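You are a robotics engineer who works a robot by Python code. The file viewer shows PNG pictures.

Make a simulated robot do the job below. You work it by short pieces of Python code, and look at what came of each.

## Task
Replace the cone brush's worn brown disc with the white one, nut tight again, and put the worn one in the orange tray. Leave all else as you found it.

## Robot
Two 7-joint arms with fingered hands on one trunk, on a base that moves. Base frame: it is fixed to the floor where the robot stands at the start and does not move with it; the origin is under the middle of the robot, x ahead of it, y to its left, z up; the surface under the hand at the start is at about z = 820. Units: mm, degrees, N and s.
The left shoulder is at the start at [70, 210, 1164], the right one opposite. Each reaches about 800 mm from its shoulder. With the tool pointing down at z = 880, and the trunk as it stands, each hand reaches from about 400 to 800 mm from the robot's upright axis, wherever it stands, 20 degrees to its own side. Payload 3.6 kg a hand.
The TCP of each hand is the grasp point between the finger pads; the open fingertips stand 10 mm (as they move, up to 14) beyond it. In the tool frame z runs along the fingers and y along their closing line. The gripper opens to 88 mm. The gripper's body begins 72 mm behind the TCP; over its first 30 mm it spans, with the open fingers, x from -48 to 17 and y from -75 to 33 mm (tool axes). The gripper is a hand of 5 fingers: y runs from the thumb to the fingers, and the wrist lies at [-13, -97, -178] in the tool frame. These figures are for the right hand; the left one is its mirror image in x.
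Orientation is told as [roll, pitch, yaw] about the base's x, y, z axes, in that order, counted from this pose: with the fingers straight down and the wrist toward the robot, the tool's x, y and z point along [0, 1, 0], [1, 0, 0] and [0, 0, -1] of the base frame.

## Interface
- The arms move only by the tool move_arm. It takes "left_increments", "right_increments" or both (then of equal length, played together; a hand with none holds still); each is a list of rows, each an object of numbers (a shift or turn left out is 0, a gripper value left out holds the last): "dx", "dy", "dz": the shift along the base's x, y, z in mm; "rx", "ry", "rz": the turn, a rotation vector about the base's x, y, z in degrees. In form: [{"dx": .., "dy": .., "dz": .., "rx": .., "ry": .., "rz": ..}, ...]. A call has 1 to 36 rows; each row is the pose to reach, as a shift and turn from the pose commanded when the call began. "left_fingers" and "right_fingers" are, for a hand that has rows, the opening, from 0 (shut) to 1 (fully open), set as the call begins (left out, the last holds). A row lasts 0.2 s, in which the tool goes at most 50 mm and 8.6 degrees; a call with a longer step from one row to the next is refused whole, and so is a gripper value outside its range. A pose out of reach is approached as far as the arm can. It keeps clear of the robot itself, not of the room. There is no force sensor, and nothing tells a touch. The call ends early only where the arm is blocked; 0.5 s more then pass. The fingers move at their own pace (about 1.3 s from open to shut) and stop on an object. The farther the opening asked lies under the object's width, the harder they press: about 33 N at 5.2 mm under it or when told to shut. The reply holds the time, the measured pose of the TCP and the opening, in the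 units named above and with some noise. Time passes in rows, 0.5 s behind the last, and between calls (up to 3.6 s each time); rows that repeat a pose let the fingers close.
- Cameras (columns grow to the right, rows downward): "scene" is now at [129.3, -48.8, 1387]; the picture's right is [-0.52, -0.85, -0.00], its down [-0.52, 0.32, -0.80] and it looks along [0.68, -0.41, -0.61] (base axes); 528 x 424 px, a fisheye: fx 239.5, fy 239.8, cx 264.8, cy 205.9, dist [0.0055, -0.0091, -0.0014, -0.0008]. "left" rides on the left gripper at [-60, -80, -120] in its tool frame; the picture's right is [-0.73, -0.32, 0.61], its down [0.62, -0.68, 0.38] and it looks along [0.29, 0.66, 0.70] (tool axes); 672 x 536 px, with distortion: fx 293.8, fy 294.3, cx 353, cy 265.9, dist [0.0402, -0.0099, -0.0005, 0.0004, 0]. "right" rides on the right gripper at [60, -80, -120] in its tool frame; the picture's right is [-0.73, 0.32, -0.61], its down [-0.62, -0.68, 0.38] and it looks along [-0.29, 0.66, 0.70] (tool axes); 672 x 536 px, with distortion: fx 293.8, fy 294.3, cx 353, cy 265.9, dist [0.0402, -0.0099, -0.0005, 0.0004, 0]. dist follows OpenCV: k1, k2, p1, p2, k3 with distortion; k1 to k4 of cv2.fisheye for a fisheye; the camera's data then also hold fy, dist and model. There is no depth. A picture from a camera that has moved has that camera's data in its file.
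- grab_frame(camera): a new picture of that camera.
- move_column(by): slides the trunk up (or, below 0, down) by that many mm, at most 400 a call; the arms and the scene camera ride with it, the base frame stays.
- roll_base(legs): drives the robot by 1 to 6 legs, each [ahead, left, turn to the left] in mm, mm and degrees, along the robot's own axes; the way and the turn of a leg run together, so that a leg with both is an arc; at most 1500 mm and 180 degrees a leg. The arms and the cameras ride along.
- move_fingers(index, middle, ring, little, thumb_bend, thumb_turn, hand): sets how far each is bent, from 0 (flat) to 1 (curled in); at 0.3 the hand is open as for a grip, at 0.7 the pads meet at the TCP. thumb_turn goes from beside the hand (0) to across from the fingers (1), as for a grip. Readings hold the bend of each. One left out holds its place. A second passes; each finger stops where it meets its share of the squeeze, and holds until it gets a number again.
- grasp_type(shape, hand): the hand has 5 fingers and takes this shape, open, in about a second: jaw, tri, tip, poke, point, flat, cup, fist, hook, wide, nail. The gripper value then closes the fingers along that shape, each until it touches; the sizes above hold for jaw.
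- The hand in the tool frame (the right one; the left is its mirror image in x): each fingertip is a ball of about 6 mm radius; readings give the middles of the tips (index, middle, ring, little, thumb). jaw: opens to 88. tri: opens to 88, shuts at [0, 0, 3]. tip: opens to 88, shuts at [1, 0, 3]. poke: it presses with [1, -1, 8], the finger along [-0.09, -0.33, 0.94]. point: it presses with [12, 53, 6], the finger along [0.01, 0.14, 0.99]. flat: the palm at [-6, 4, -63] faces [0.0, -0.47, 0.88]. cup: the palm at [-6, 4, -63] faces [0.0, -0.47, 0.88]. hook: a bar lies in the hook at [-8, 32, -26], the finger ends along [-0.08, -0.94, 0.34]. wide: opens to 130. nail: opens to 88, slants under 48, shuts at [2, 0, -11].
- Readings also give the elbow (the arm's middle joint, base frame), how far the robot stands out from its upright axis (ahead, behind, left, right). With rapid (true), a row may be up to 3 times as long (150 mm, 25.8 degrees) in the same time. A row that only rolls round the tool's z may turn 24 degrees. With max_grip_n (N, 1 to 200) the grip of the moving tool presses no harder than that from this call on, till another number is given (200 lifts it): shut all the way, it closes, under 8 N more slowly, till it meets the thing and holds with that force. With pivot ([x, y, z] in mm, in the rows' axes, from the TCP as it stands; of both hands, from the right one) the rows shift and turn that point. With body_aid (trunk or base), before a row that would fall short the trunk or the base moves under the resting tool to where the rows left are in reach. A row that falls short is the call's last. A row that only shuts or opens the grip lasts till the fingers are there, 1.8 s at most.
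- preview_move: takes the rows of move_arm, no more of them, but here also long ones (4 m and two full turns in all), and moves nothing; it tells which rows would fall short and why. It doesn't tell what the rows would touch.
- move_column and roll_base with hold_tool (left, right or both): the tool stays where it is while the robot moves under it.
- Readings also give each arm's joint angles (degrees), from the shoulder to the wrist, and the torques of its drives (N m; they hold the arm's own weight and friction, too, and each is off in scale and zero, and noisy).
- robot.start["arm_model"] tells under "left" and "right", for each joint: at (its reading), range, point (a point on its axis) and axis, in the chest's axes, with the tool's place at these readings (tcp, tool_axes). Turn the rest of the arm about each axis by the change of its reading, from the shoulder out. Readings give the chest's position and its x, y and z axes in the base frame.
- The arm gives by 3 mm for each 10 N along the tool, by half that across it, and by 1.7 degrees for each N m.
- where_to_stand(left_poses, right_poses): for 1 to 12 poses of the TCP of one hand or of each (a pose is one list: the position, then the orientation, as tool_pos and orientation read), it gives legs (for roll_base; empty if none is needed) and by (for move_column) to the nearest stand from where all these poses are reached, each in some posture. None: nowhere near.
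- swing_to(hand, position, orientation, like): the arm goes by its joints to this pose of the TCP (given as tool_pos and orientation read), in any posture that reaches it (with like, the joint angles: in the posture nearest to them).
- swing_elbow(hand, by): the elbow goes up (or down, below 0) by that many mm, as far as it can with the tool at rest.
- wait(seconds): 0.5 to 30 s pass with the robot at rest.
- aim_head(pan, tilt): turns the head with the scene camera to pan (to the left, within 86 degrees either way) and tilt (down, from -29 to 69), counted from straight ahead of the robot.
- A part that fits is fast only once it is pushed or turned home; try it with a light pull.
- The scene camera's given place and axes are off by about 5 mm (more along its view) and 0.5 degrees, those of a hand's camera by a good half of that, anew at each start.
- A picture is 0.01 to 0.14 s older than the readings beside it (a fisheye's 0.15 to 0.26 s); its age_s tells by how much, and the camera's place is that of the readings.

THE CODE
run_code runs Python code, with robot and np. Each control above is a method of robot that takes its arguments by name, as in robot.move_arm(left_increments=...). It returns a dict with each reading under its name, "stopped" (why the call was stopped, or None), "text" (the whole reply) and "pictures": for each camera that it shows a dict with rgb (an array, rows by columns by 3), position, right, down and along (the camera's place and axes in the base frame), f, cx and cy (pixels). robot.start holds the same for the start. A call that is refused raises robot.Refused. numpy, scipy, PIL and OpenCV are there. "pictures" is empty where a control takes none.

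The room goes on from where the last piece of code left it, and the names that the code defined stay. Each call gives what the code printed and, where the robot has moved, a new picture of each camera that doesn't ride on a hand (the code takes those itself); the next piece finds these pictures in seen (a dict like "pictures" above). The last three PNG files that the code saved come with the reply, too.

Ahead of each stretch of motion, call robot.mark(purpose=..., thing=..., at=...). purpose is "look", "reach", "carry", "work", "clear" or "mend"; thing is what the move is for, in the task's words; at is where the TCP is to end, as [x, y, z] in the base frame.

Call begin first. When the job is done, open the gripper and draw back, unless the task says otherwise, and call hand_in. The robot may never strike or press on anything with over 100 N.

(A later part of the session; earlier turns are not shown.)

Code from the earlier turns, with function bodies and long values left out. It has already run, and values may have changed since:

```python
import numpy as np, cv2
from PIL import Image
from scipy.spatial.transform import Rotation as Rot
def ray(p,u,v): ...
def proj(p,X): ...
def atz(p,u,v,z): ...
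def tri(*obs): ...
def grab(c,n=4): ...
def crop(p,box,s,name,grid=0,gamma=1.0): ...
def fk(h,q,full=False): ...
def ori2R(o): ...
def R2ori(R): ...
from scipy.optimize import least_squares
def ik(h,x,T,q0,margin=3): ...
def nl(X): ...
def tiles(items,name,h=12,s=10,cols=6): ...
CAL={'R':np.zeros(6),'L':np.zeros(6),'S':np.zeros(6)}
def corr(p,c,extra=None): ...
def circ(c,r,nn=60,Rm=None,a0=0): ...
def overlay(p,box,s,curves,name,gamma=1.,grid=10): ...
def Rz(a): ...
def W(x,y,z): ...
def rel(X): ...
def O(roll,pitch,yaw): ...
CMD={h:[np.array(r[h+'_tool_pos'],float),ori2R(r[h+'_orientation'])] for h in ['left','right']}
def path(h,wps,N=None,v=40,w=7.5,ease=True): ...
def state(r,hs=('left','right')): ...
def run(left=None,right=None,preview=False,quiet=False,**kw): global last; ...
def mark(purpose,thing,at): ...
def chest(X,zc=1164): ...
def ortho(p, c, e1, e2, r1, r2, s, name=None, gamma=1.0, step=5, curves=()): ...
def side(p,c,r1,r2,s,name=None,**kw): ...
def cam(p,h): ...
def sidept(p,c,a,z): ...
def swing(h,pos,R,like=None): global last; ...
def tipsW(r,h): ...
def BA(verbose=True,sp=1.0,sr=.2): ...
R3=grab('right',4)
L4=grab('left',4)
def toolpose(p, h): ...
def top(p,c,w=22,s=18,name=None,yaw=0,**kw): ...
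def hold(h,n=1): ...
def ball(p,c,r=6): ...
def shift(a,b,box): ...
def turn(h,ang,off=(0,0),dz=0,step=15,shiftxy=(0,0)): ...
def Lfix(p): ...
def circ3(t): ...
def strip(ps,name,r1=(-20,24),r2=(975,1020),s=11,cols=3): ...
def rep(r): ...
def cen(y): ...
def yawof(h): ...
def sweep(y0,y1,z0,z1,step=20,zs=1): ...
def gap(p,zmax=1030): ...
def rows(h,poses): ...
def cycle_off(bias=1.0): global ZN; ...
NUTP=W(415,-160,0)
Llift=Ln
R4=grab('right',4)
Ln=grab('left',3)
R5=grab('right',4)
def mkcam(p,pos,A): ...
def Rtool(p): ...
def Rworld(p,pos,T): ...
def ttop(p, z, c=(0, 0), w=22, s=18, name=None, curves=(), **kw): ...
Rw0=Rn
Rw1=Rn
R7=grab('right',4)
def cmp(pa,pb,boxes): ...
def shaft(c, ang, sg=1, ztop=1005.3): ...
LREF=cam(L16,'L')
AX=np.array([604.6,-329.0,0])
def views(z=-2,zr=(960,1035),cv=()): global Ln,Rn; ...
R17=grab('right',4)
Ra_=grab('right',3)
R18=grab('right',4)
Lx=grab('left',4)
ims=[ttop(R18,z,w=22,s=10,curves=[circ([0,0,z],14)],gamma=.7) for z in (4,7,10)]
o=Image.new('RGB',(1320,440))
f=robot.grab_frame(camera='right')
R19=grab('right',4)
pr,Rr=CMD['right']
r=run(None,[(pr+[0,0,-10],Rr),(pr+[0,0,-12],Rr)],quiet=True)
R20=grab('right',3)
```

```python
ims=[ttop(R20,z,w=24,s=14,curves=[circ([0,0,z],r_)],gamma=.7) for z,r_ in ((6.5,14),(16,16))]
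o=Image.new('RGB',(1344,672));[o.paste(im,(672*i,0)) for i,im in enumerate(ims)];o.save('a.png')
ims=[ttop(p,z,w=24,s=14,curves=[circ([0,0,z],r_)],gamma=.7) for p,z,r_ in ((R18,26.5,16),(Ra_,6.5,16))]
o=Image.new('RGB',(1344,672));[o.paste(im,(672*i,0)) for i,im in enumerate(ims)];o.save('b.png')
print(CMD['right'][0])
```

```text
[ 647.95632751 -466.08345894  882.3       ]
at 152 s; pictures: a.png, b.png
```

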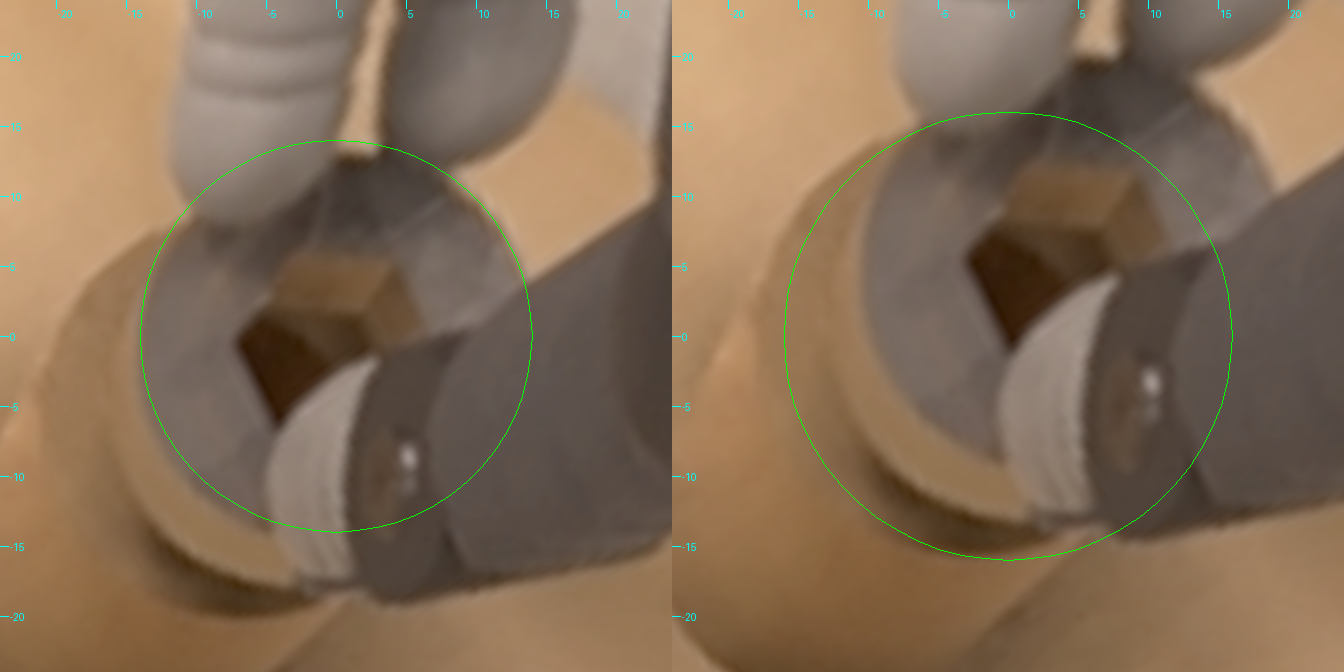

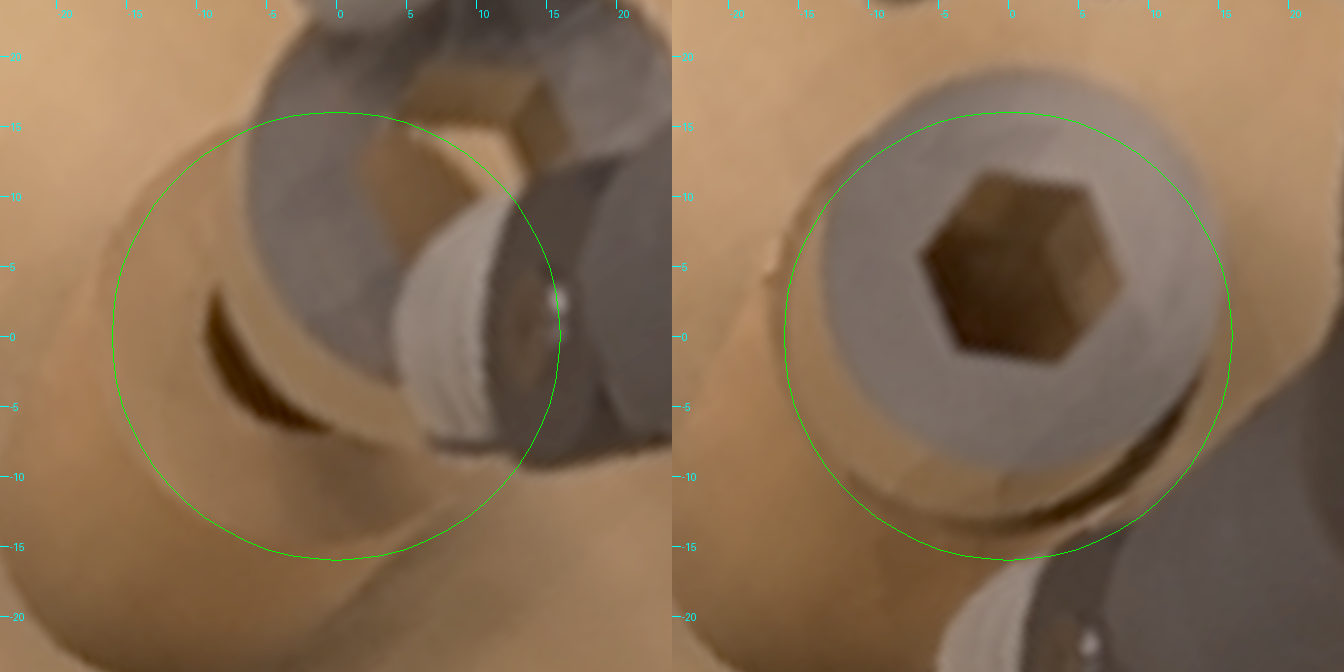

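```python
pr,Rr=CMD['right'];tgt=pr+1.6*Rr[:,0]+0.8*Rr[:,1]+[0,0,-3]
mark('mend','washer (set back on the post)',tgt)
r=run(None,[(tgt,Rr)],quiet=True)
r=run(None,hold('right',2),right_fingers=0.45,quiet=True);rep(r)
R21=grab('right',4)
z=tgt[2]-1.8-870.4
print(z)
ttop(R21,z,w=24,s=15,name='a.png',curves=[circ([0,0,z],14),circ([0,0,z],7,6),circ([0,0,z+6.5],16)],gamma=.8)
```

```text
154.0 [0.1, 0.0, 15.4] err [ 0.3  0.4 -1. ] 38.6 [[6.6, 25.8, 3.7], [-7.0, 26.1, 3.0], [0.3, -26.3, 3.1]] (array([-0.8,  0.3]), 26.6) [0.0, 0.32, 0.0] [-0.18, 0.61, 0.16]
7.100000000000023
at 154 s; pictures: scene, a.png
```

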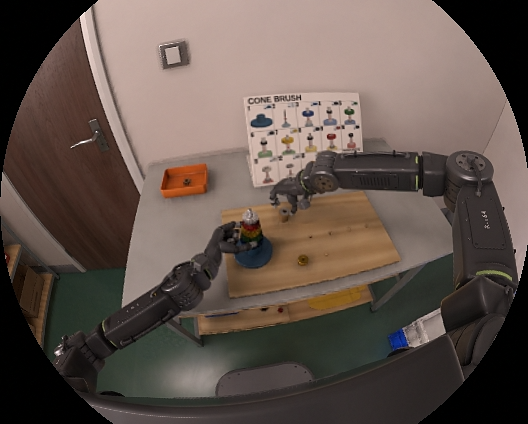

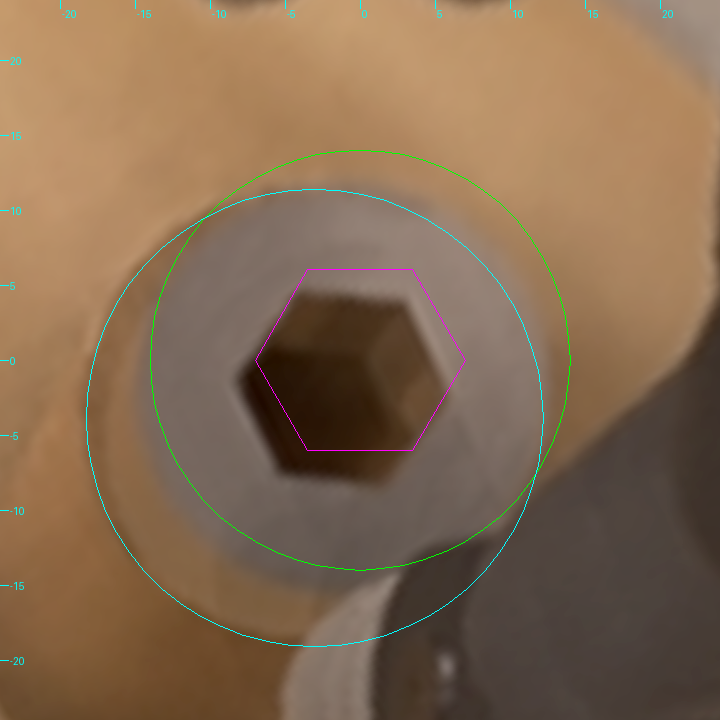

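```python
from scipy.ndimage import map_coordinates,gaussian_filter
def fitcirc(p,z,c0,r0,angs,win=1.3,chan=None):
    q=Rtool(p);im=p['rgb'].astype(float);c=np.array(c0,float);r_=r0
    for it in range(3):
        pts=[]
        for a in np.radians(angs):
            d=np.array([-np.cos(a),np.sin(a)]);t=np.arange(r_-win,r_+win,0.05)
            X=np.c_[c+t[:,None]*d,np.full(len(t),z)];uv=proj(q,X)
            prof=np.stack([map_coordinates(im[...,k],[uv[:,1],uv[:,0]],order=3) for k in range(3)],1)
            g=np.linalg.norm(np.gradient(prof,axis=0),axis=1);i=np.argmax(g);pts.append(X[i,:2])
        pts=np.array(pts)
        s=least_squares(lambda x:np.linalg.norm(pts-x[:2],axis=1)-x[2],np.r_[c,r_],loss='soft_l1',f_scale=.1);c=s.x[:2];r_=s.x[2]
    return c.round(2),round(r_,3),round(float(np.median(abs(s.fun))),3)
A=np.r_[np.arange(0,131,4),np.arange(165,265,4)]
print('R21 ',fitcirc(R21,7.1,(1.2,-1.9),13.8,A))
print('Ra_ ',fitcirc(Ra_,0.4,(2.2,1),13.8,A))
print('R17 ',fitcirc(R17,13.3,(-1.4,1.1),13.8,A))
print('R7  ',fitcirc(R7,31.4,(0.2,-0.8),13.8,A))
print('Rw0 ',fitcirc(Rw0,0.9,(1.3,1.4),13.8,np.r_[np.arange(-40,25,4),np.arange(80,131,4),np.arange(165,275,4)]))
print('Rw1 ',fitcirc(Rw1,0.3,(0.4,0.9),13.8,np.r_[np.arange(-15,25,4),np.arange(90,131,4),np.arange(165,260,4)]))
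```

```text
R21  (array([ 1.17, -1.82]), np.float64(13.759), 0.1)
Ra_  (array([2.1 , 0.75]), np.float64(13.726), 0.053)
R17  (array([-1.32,  1.04]), np.float64(13.952), 0.087)
R7   (array([ 0.32, -0.95]), np.float64(13.872), 0.052)
Rw0  (array([1.43, 0.97]), np.float64(13.984), 0.052)
Rw1  (array([0.58, 0.73]), np.float64(14.091), 0.099)
at 154 s; pictures: none, as the robot has not moved
```

```python
pr,Rr=CMD['right'];tgt=pr-0.2*Rr[:,0]+[0,0,-9.4]
mark('mend','washer (grip anew, lower)',tgt)
r=run(None,[(tgt+[0,0,4],Rr),(tgt,Rr)],quiet=True);rep(r)
Rb_=grab('right',3);c,r_,e=fitcirc(Rb_,1.0,(0,0),14,np.r_[np.arange(0,131,4),np.arange(165,255,4)]);zz=124*14.11/r_-123;print(c,r_,e,'z',zz)
if -0.8<zz<2.2 and np.linalg.norm(c)<2.5:
    r=run(None,hold('right',3),right_fingers=0,max_grip_n=9,quiet=True);rep(r)
    mark('carry','washer (back to the shaft)',AX+[0,0,1020])
    r=run(None,[(tgt+[0,0,d],Rr) for d in (0.4,0.8,1.2,1.6,2.5,5,10)],quiet=True);rep(r)
R22=grab('right',4)
a=ttop(Rb_,1,w=24,s=14,curves=[circ([0,0,1],14),circ([0,0,1],7,6)]);b=ttop(R22,1,w=24,s=14,curves=[circ([0,0,1],14),circ([0,0,1],7,6)])
o=Image.new('RGB',(a.width*2,a.height));o.paste(a,(0,0));o.paste(b,(a.width,0));o.save('a.png')
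```

```text
154.9 [0.1, 0.0, 15.4] err [-0.7  0.8 -1.8] 38.6 [[6.6, 25.8, 3.7], [-7.0, 26.1, 3.0], [0.3, -26.3, 3.1]] (array([-0.8,  0.3]), 26.6) [0.09, 0.4, -0.04] [-0.14, 0.63, 0.14]
[ 0.5 -0.4] 14.012 0.075 z 1.8672566371681256
156.7 [0.0, -0.2, 15.5] err [1.7 0.7 0. ] 19.4 [[7.1, 14.9, 3.4], [-6.8, 15.8, 5.3], [0.6, -19.8, 3.7]] (array([-0.9, -1.6]), 18.3) [0.14, -0.51, 0.02] [-0.01, 0.48, 0.16]
158.7 [0.2, 0.1, 15.4] err [ 0.3  1.2 -1.8] 17.7 [[8.1, 12.6, 2.8], [-6.8, 13.2, 4.4], [-0.6, -21.8, 2.7]] (array([-0. , -3.6]), 18.2) [0.08, 0.3, -0.03] [-0.06, 0.51, 0.12]
at 159 s; pictures: scene, a.png
```

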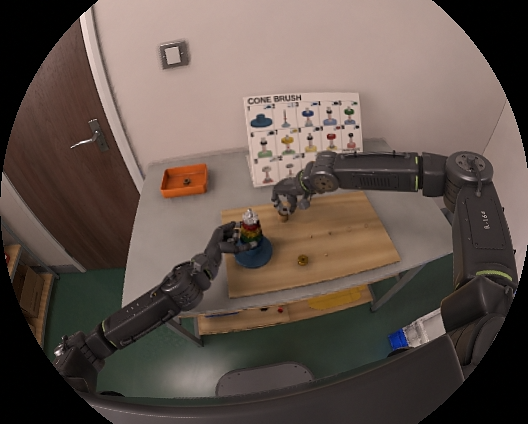

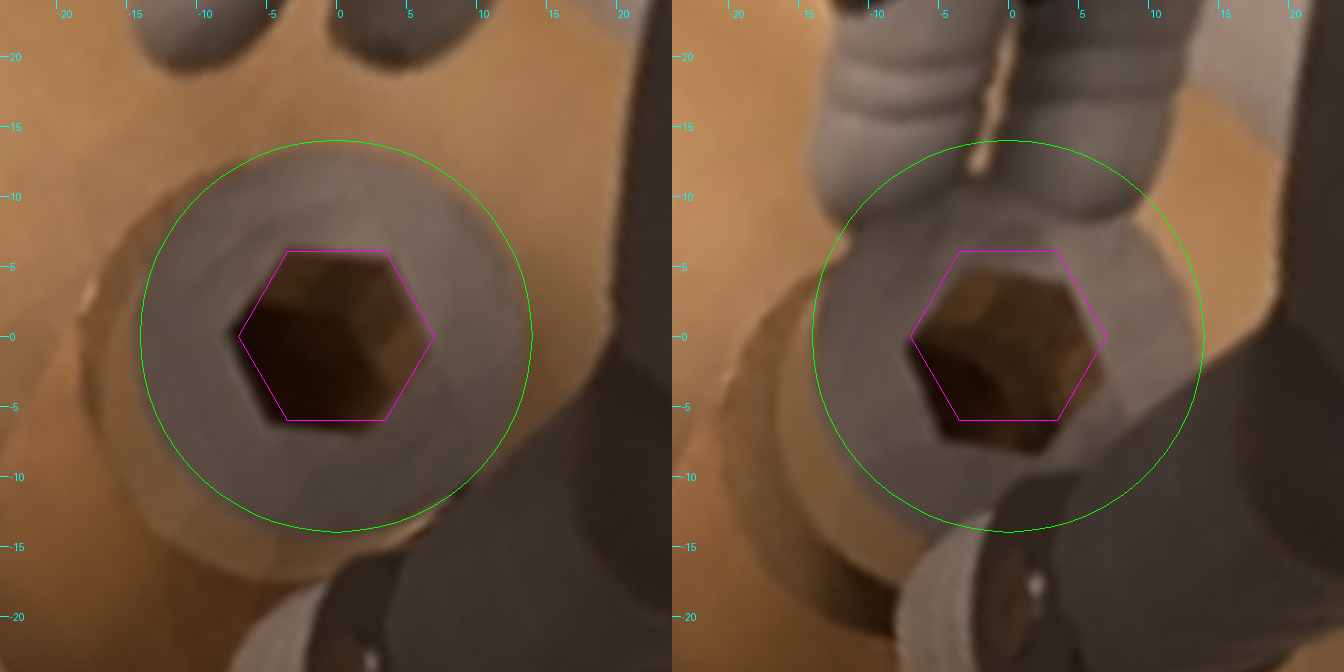

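```python
pr,Rr=CMD['right'];Rw=O(0,0,39.5);c=np.array([607.0,-329.4,0])
mark('carry','washer (back to the shaft)',c+[0,0,1019])
r=run(None,path('right',[(np.r_[pr[:2],940],Rr),(W(520,-104,1028),Rw),(c+[0,0,1032],Rw),(c+[0,0,1019.5],Rw)],v=32),quiet=True);rep(r)
views(z=1,zr=(965,1035))
overlay(Rtool(Rn),(275,295,375,375),11,shaft([0,0,1018.3-1004.6],-9,-1)[2:],'b.png',.7)
```

```text
161.4 [0.0, 0.0, 14.9] err [2.  1.8 0.6] 16.8 [[8.6, 14.1, 2.4], [-7.5, 12.5, 4.5], [0.5, -19.8, 3.3]] (array([ 2.1, -2.3]), 17.6) [-0.29, 0.25, 0.04] [-0.2, 0.75, 0.28]
at 161 s; pictures: scene, v.png, b.png
```

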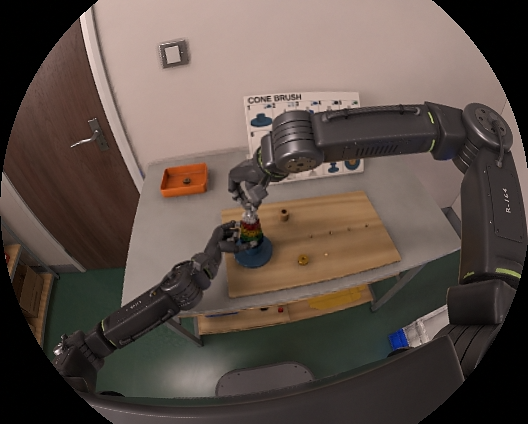

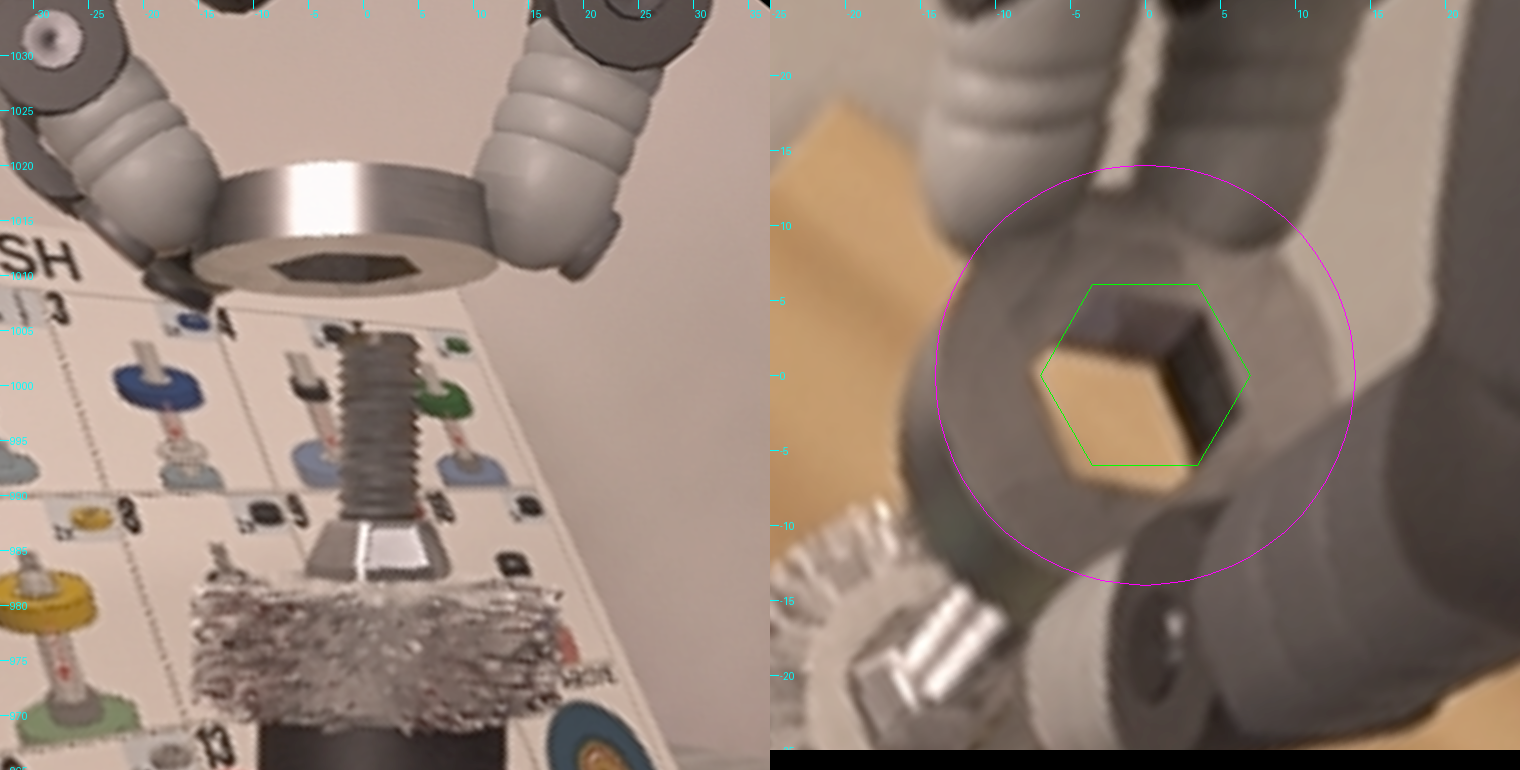

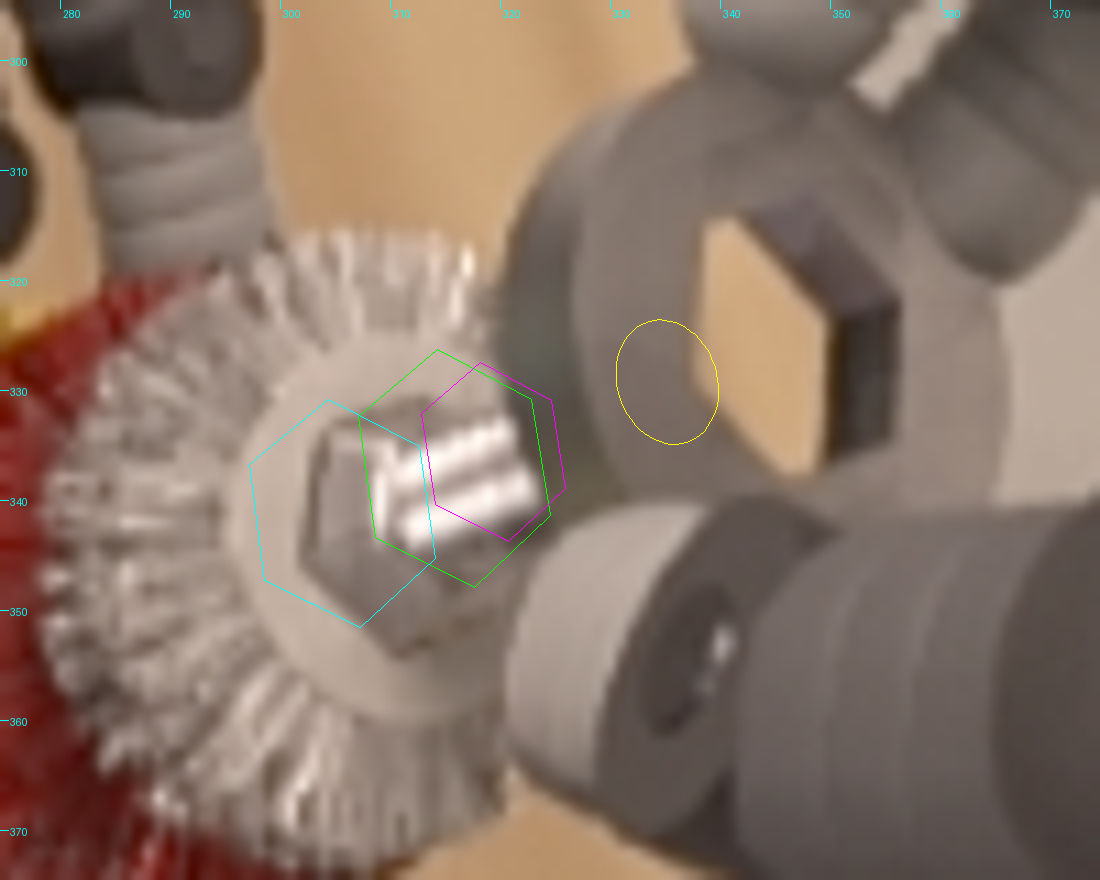

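```python
Rh=Rn;Lh_=Ln
a=ttop(Rh,36,w=20,s=17,curves=[circ([0,0,36],10.6),circ([0,0,36],7,6,a0=9)],gamma=.9)
b=ttop(Rh,1,w=20,s=17,curves=[circ([0,0,1],14.1),circ([0,0,1],7,6,a0=9)],gamma=.8)
o=Image.new('RGB',(a.width*2,a.height));o.paste(a,(0,0));o.paste(b,(a.width,0));o.save('a.png')
print(LREF['position'])
```

```text
[ 554.52174098 -200.36209802  992.09827058]
at 161 s; pictures: a.png
```

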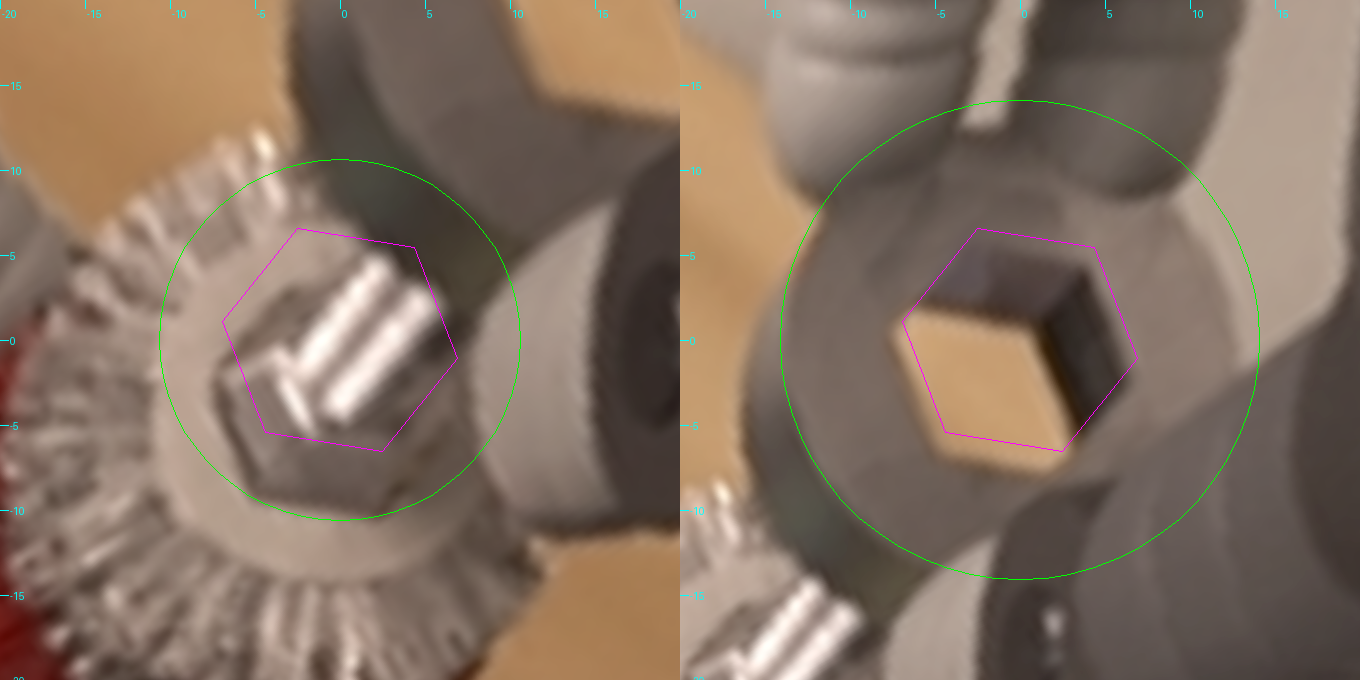

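```python
pr,Rr=CMD['right'];p1=pr-2.9*Rr[:,1];R1_=Rr@Rot.from_rotvec([0,np.radians(-3),0]).as_matrix()
mark('carry','washer (onto the shaft)',p1+[0,0,-29])
r=run(None,[(p1+[0,0,-d],R1_) for d in (0.5,2,6,12,17,21)],quiet=True);rep(r)
views(z=1,zr=(965,1035))
```

```text
162.9 [-2.9, -0.2, 15.0] err [ 0.9  2.3 -0.7] 17.1 [[8.6, 14.1, 2.4], [-7.5, 12.5, 4.5], [0.5, -19.8, 3.3]] (array([ 2.1, -2.3]), 17.6) [-0.33, 0.21, 0.05] [-0.08, 0.59, 0.15]
at 163 s; pictures: scene, v.png
```

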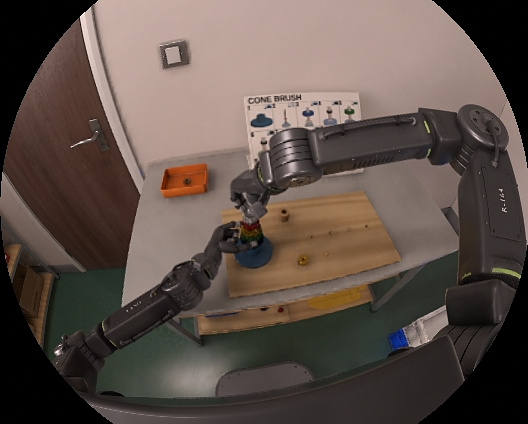

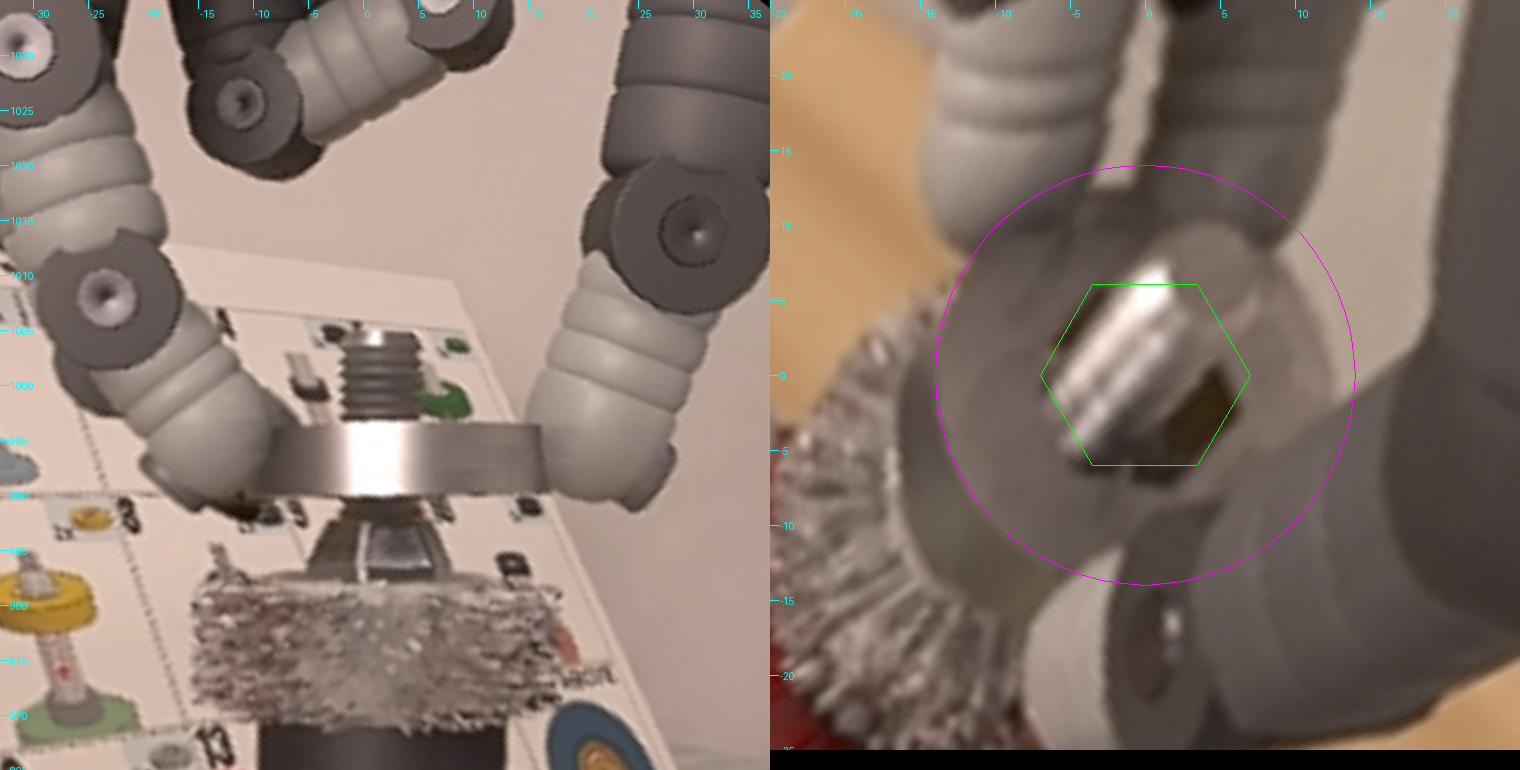

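```python
pr,Rr=CMD['right'];p1=pr+1.5*Rr[:,1]-0.4*Rr[:,0]
mark('work','washer (seat on the white disc)',p1+[0,0,-8.2])
r=run(None,[(p1+[0,0,-d],Rr) for d in (0.5,2.5,5.5,8.2)],quiet=True);rep(r)
views(z=1,zr=(955,1025))
```

```text
164.2 [-2.9, -0.4, 14.8] err [1.1 1.9 0.8] 17.0 [[8.6, 14.1, 2.4], [-7.5, 12.5, 4.5], [0.5, -19.8, 3.3]] (array([ 2.1, -2.3]), 17.6) [0.23, -0.14, -0.03] [-0.2, 0.72, 0.15]
at 164 s; pictures: scene, v.png
```

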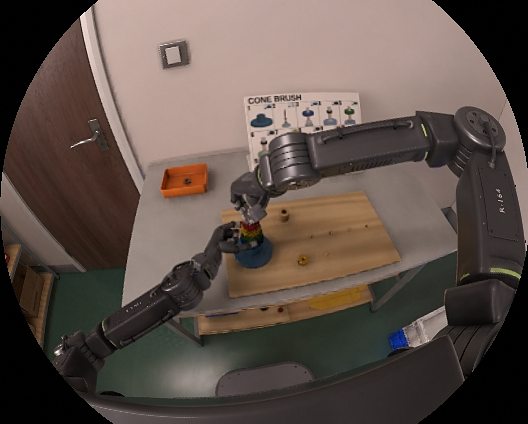

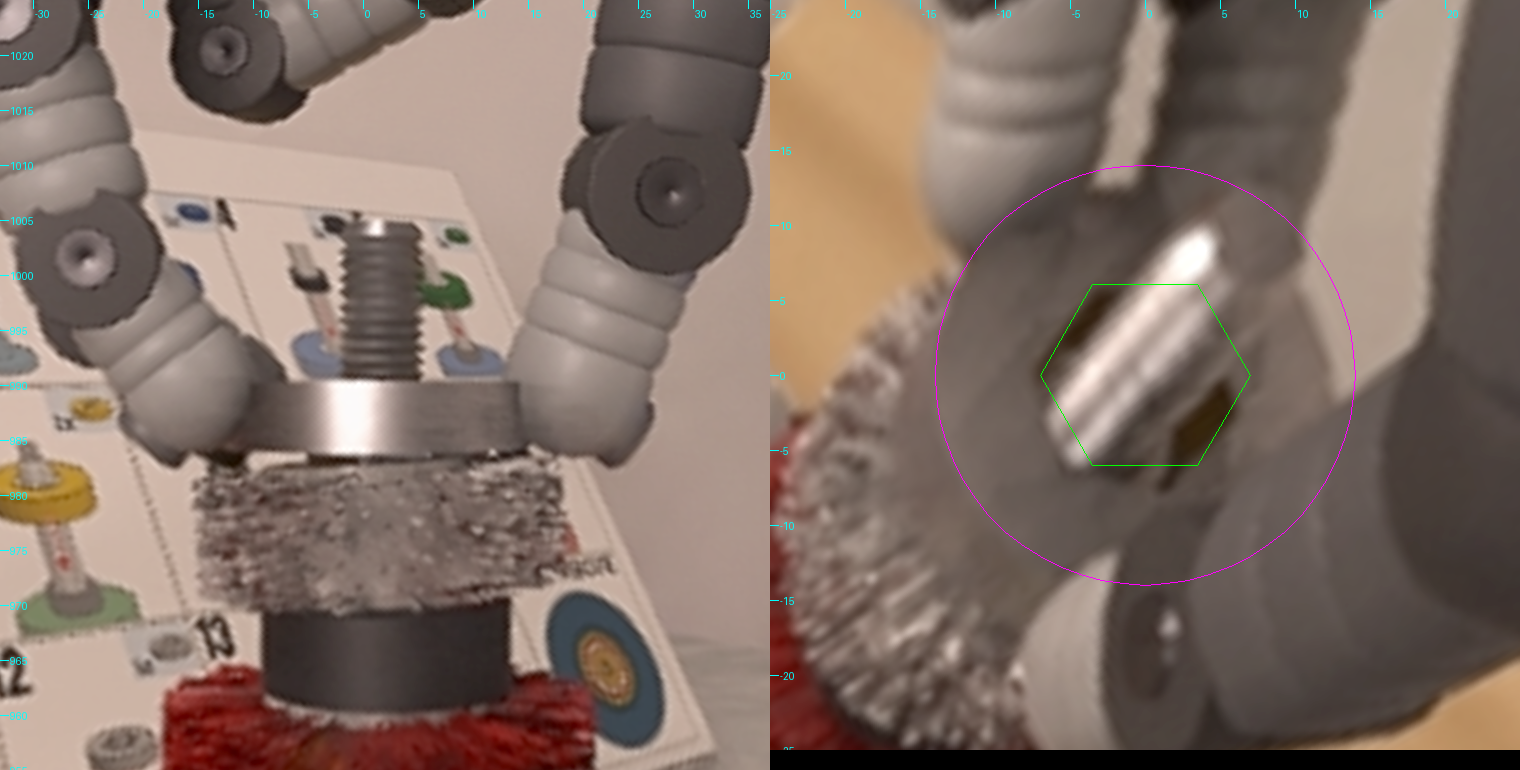

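```python
pr,Rr=CMD['right'];print(pr)
mark('clear','washer',pr+[0,0,35])
r=run(None,hold('right',2)+[(pr+[0,0,d],Rr) for d in (6,20,35)],right_fingers=0.46,quiet=True);rep(r)
Rn=grab('right',3);Ln=grab('left',3)
a=side(Lfix(Ln),AX,(-25,25),(955,1010),14,gamma=.8)
q0=corr(Llift,CAL['L']);q0=dict(cam(L4,'L'));q0['rgb']=Llift['rgb']
b=side(q0,np.array([607.3,-329.2,0]),(-25,25),(955,1010),14,gamma=.8)
o=Image.new('RGB',(a.width*2,a.height));o.paste(a,(0,0));o.paste(b,(a.width,0));o.save('a.png')
z=CMD['right'][0][2]-0.5-988.4
ttop(Rn,z,w=24,s=15,name='b.png',curves=[circ([0,0,z],14),circ([0,0,z],7,6,a0=9)],gamma=.8)
```

```text
[ 605.75108958 -330.14818749  990.32093438]
166.3 [-2.9, -0.2, 14.9] err [ 0.2  1.9 -1.2] 40.9 [[6.4, 26.2, 2.7], [-7.0, 27.6, 3.4], [-0.4, -26.4, 1.7]] (array([-3. ,  0.7]), 27.2) [-0.17, 0.1, 0.04] [-0.04, 0.53, 0.19]
at 166 s; pictures: scene, a.png, b.png
```

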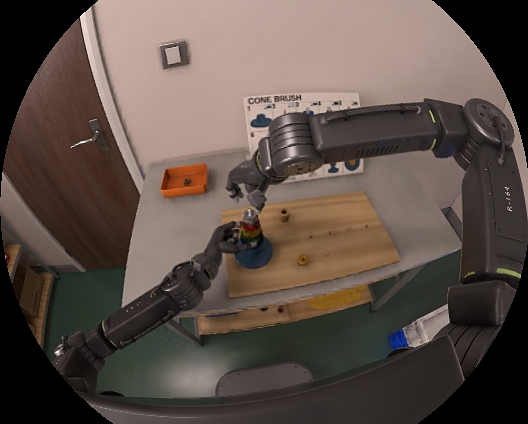

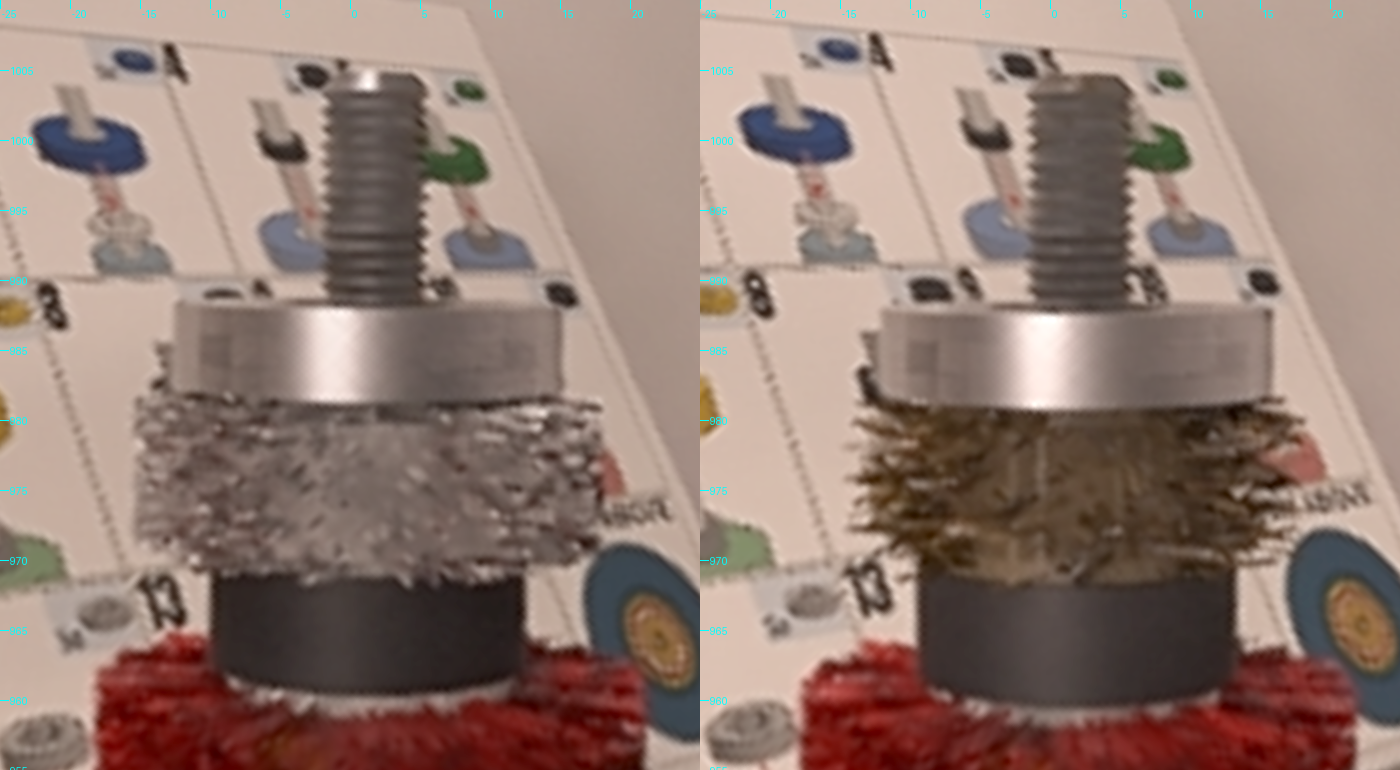

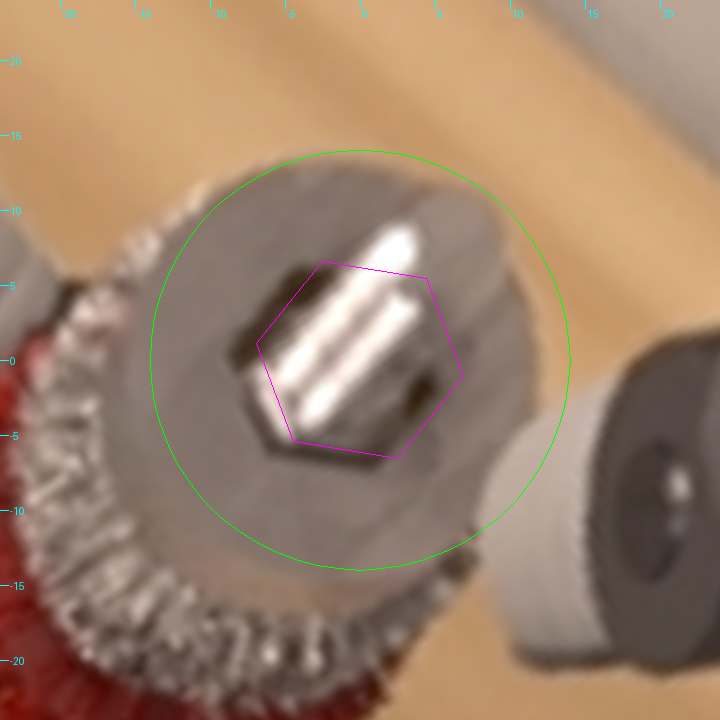

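```python
Rn20=O(0,0,20);NP=NUTP+[-0.6,-0.9,0]
mark('reach','nut',NP+[0,0,847])
r=run(None,path('right',[(W(445,-115,1015),O(0,0,32)),(NP+[0,0,900],O(0,0,22)),(NP+[0,0,860],Rn20)],v=38),quiet=True);rep(r)
R23=grab('right',4)
A=np.r_[np.arange(-10,131,3),np.arange(170,262,3)]
z=860-1.3-849.3
print('now',fitcirc(R23,z,(0,0),13.6,A,win=2.2),z)
print('R5',fitcirc(R5,25.1,(1.4,2.2),13.6,A))
print('R4',fitcirc(R4,-2.9,(.6,-.2),13.6,np.r_[np.arange(0,50,3),np.arange(140,240,3)]))
print('R3',fitcirc(R3,2.7,(0,0),13.6,A,win=2))
ttop(R23,z,w=24,s=15,name='a.png',curves=[circ([0,0,z],13.7),circ([0,0,z],4.3)],gamma=.8)
```

```text
168.7 [0.2, 0.0, -4.4] err [-0.3  1.1 -1. ] 40.9 [[6.4, 26.2, 2.7], [-7.0, 27.6, 3.4], [-0.4, -26.4, 1.7]] (array([-3. ,  0.7]), 27.2) [-0.35, 0.06, -0.03] [-0.13, 0.63, 0.13]
now (array([-0.49,  0.35]), np.float64(13.425), 0.146) 9.400000000000091
R5 (array([0.98, 2.13]), np.float64(13.381), 0.204)
R4 (array([ 0.25, -0.11]), np.float64(13.226), 0.097)
R3 (array([ 0.16, -1.07]), np.float64(13.515), 0.149)
at 169 s; pictures: scene, a.png
```

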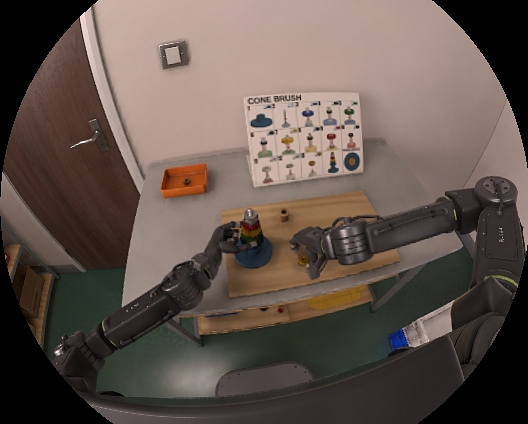

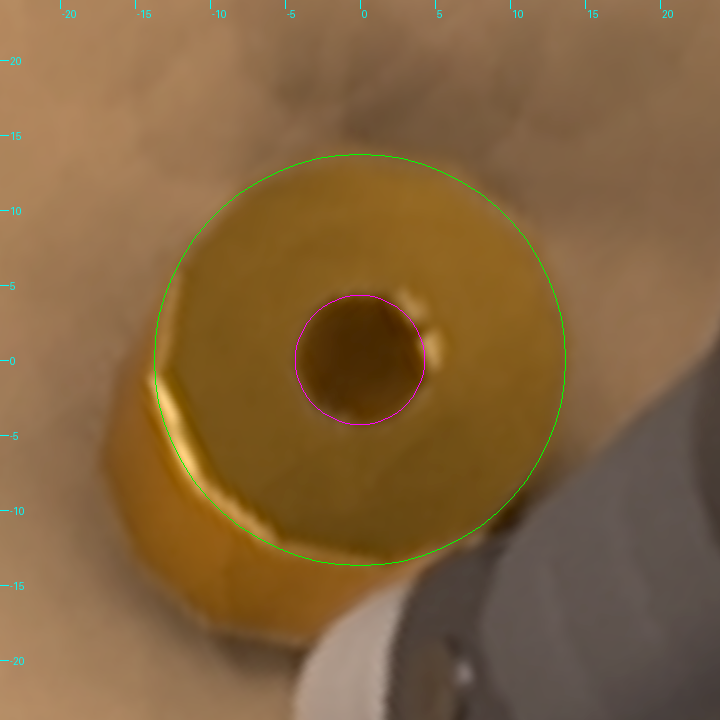

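```python
pr,Rr=CMD['right'];tgt=pr-0.4*Rr[:,0]+0.3*Rr[:,1]+[0,0,-12.6]
mark('reach','nut',tgt)
r=run(None,[(tgt+[0,0,6],Rr),(tgt+[0,0,1.5],Rr),(tgt,Rr)],quiet=True)
r=run(None,hold('right',2),right_fingers=0,max_grip_n=12,quiet=True);rep(r)
Rc_=grab('right',3)
print(circ3(r['right_fingertips']))
c=np.array([605.9,-331.4,0])
mark('carry','nut (back to the stud)',c+[0,0,1023])
if 15<circ3(r['right_fingertips'])[1]<19.5:
    ps=[(tgt+[0,0,d],Rr) for d in (2,9)]
    sv=CMD['right'];CMD['right']=list(ps[-1])
    ps+=path('right',[(tgt+[0,0,60],O(0,0,32)),(W(445,-120,1020),O(0,0,88)),(c+[0,0,1036],O(0,0,122)),(c+[0,0,1024],O(0,0,130))],v=35,w=7.4)
    CMD['right']=sv
    r=run(None,ps,quiet=True);rep(r)
views(z=-2.7,zr=(970,1040))
ttop(Rc_,-2.7,w=24,s=12,name='a.png',curves=[circ([0,0,-2.7],13.7),circ([0,0,-2.7],4.3)],gamma=.8)
z=1023-988.4
ttop(Rn,z,w=24,s=15,name='b.png',curves=[circ([0,0,z],14.1),circ([0,0,z-16.3],3.2)],gamma=.9)
```

```text
171.6 [0.2, 0.0, -4.4] err [ 0.7  0.8 -0.7] 19.1 [[8.0, 14.8, 3.3], [-6.4, 15.3, 2.7], [-0.5, -18.2, 2.8]] (array([ 0.2, -0.8]), 17.4) [-0.22, 0.04, 0.01] [-0.08, 0.64, 0.1]
(array([ 0.2, -0.8]), 17.4)
175.8 [-0.2, 0.0, 105.3] err [0.8 2.7 0.1] 18.4 [[8.2, 14.6, 2.2], [-6.8, 14.6, 2.9], [-0.5, -18.2, 2.8]] (array([ 0.7, -1. ]), 17.3) [0.54, -0.06, -0.02] [-0.13, 0.68, 0.21]
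at 176 s; pictures: scene, v.png, a.png, b.png
```

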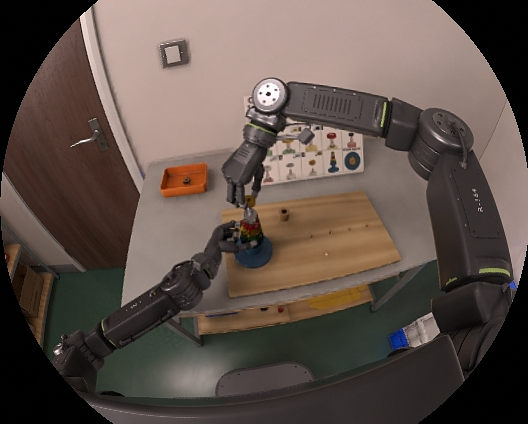

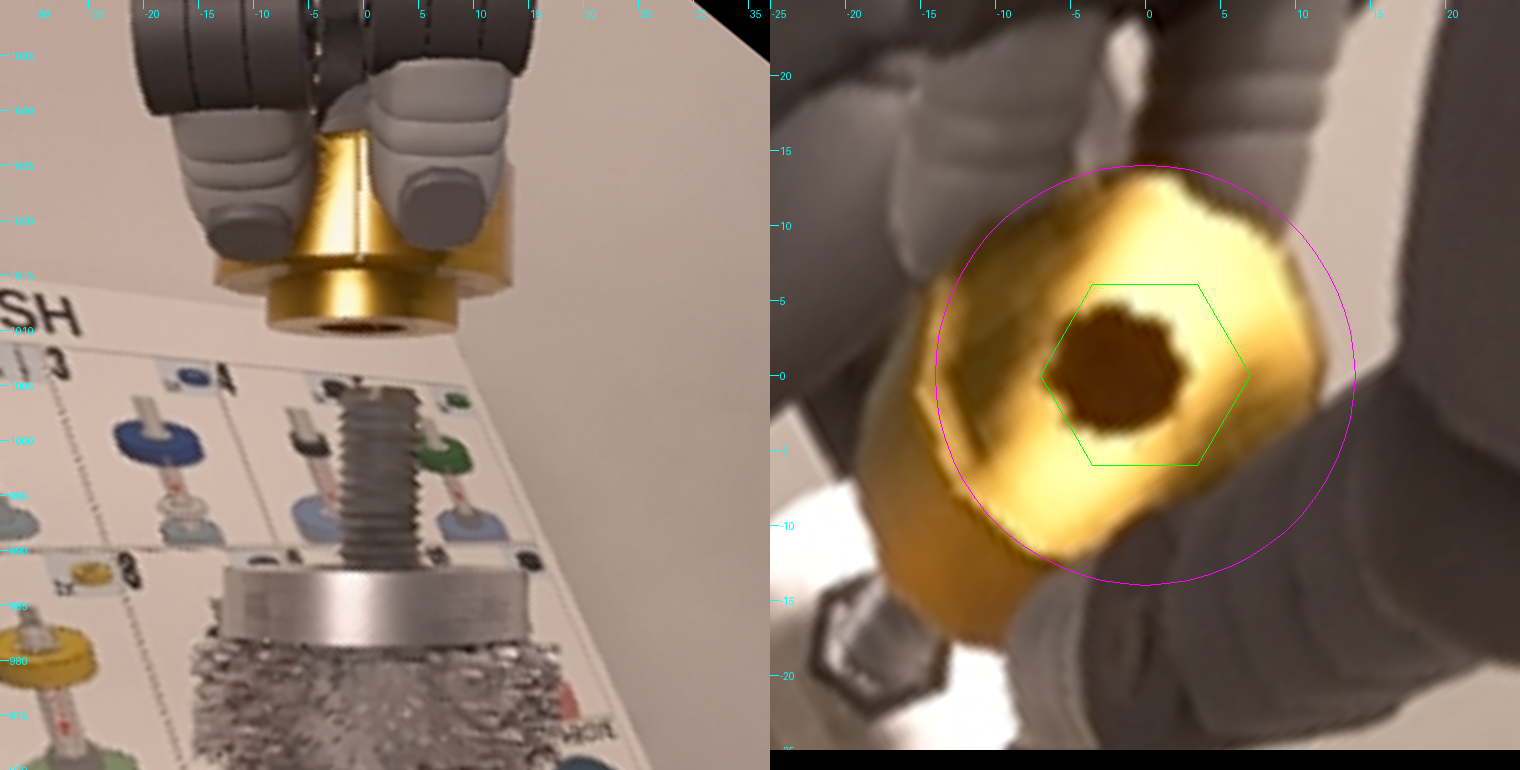

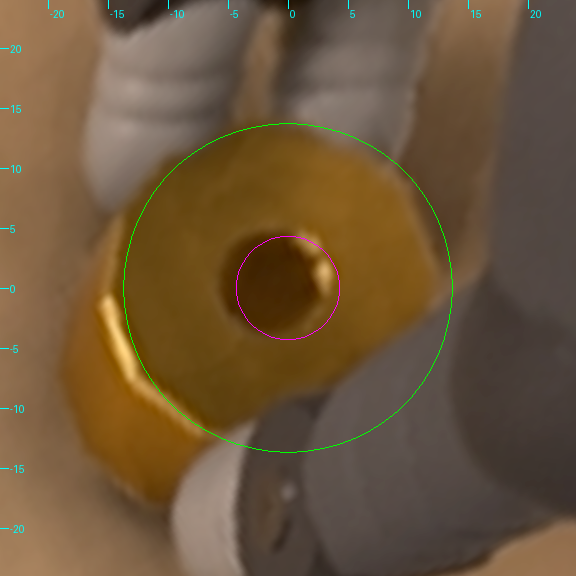

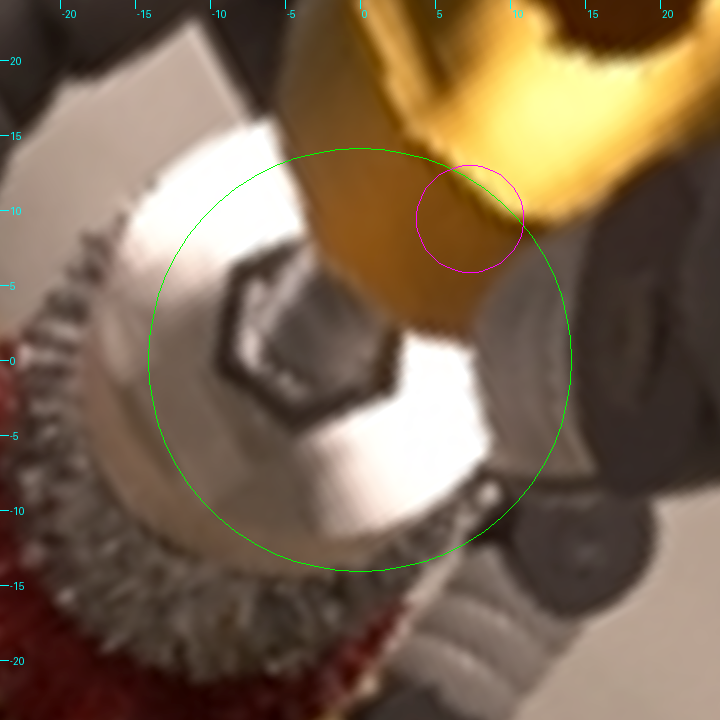

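```python
pr,Rr=CMD['right'];p1=pr+1.6*Rr[:,0]+1.3*Rr[:,1]+[0,0,-4]
mark('carry','nut (line up over the stud)',p1)
r=run(None,[(p1+[0,0,1.5],Rr),(p1,Rr)],quiet=True);rep(r)
views(z=-2.7,zr=(970,1040))
z=1019.3-988.4
ttop(Rn,z,w=24,s=15,name='b.png',curves=[circ([1.9,0.4,z],14.1),circ([1.9,.4,z],7,6,a0=-20)],gamma=.9)
```

```text
176.6 [-0.2, 0.1, 105.3] err [ 1.9  1.5 -0.8] 18.3 [[8.1, 15.3, 2.9], [-7.7, 13.4, 3.1], [1.3, -18.0, 2.9]] (array([ 2. , -0.8]), 17.2) [0.57, 0.0, -0.02] [-0.19, 0.69, 0.16]
at 177 s; pictures: scene, v.png, b.png
```

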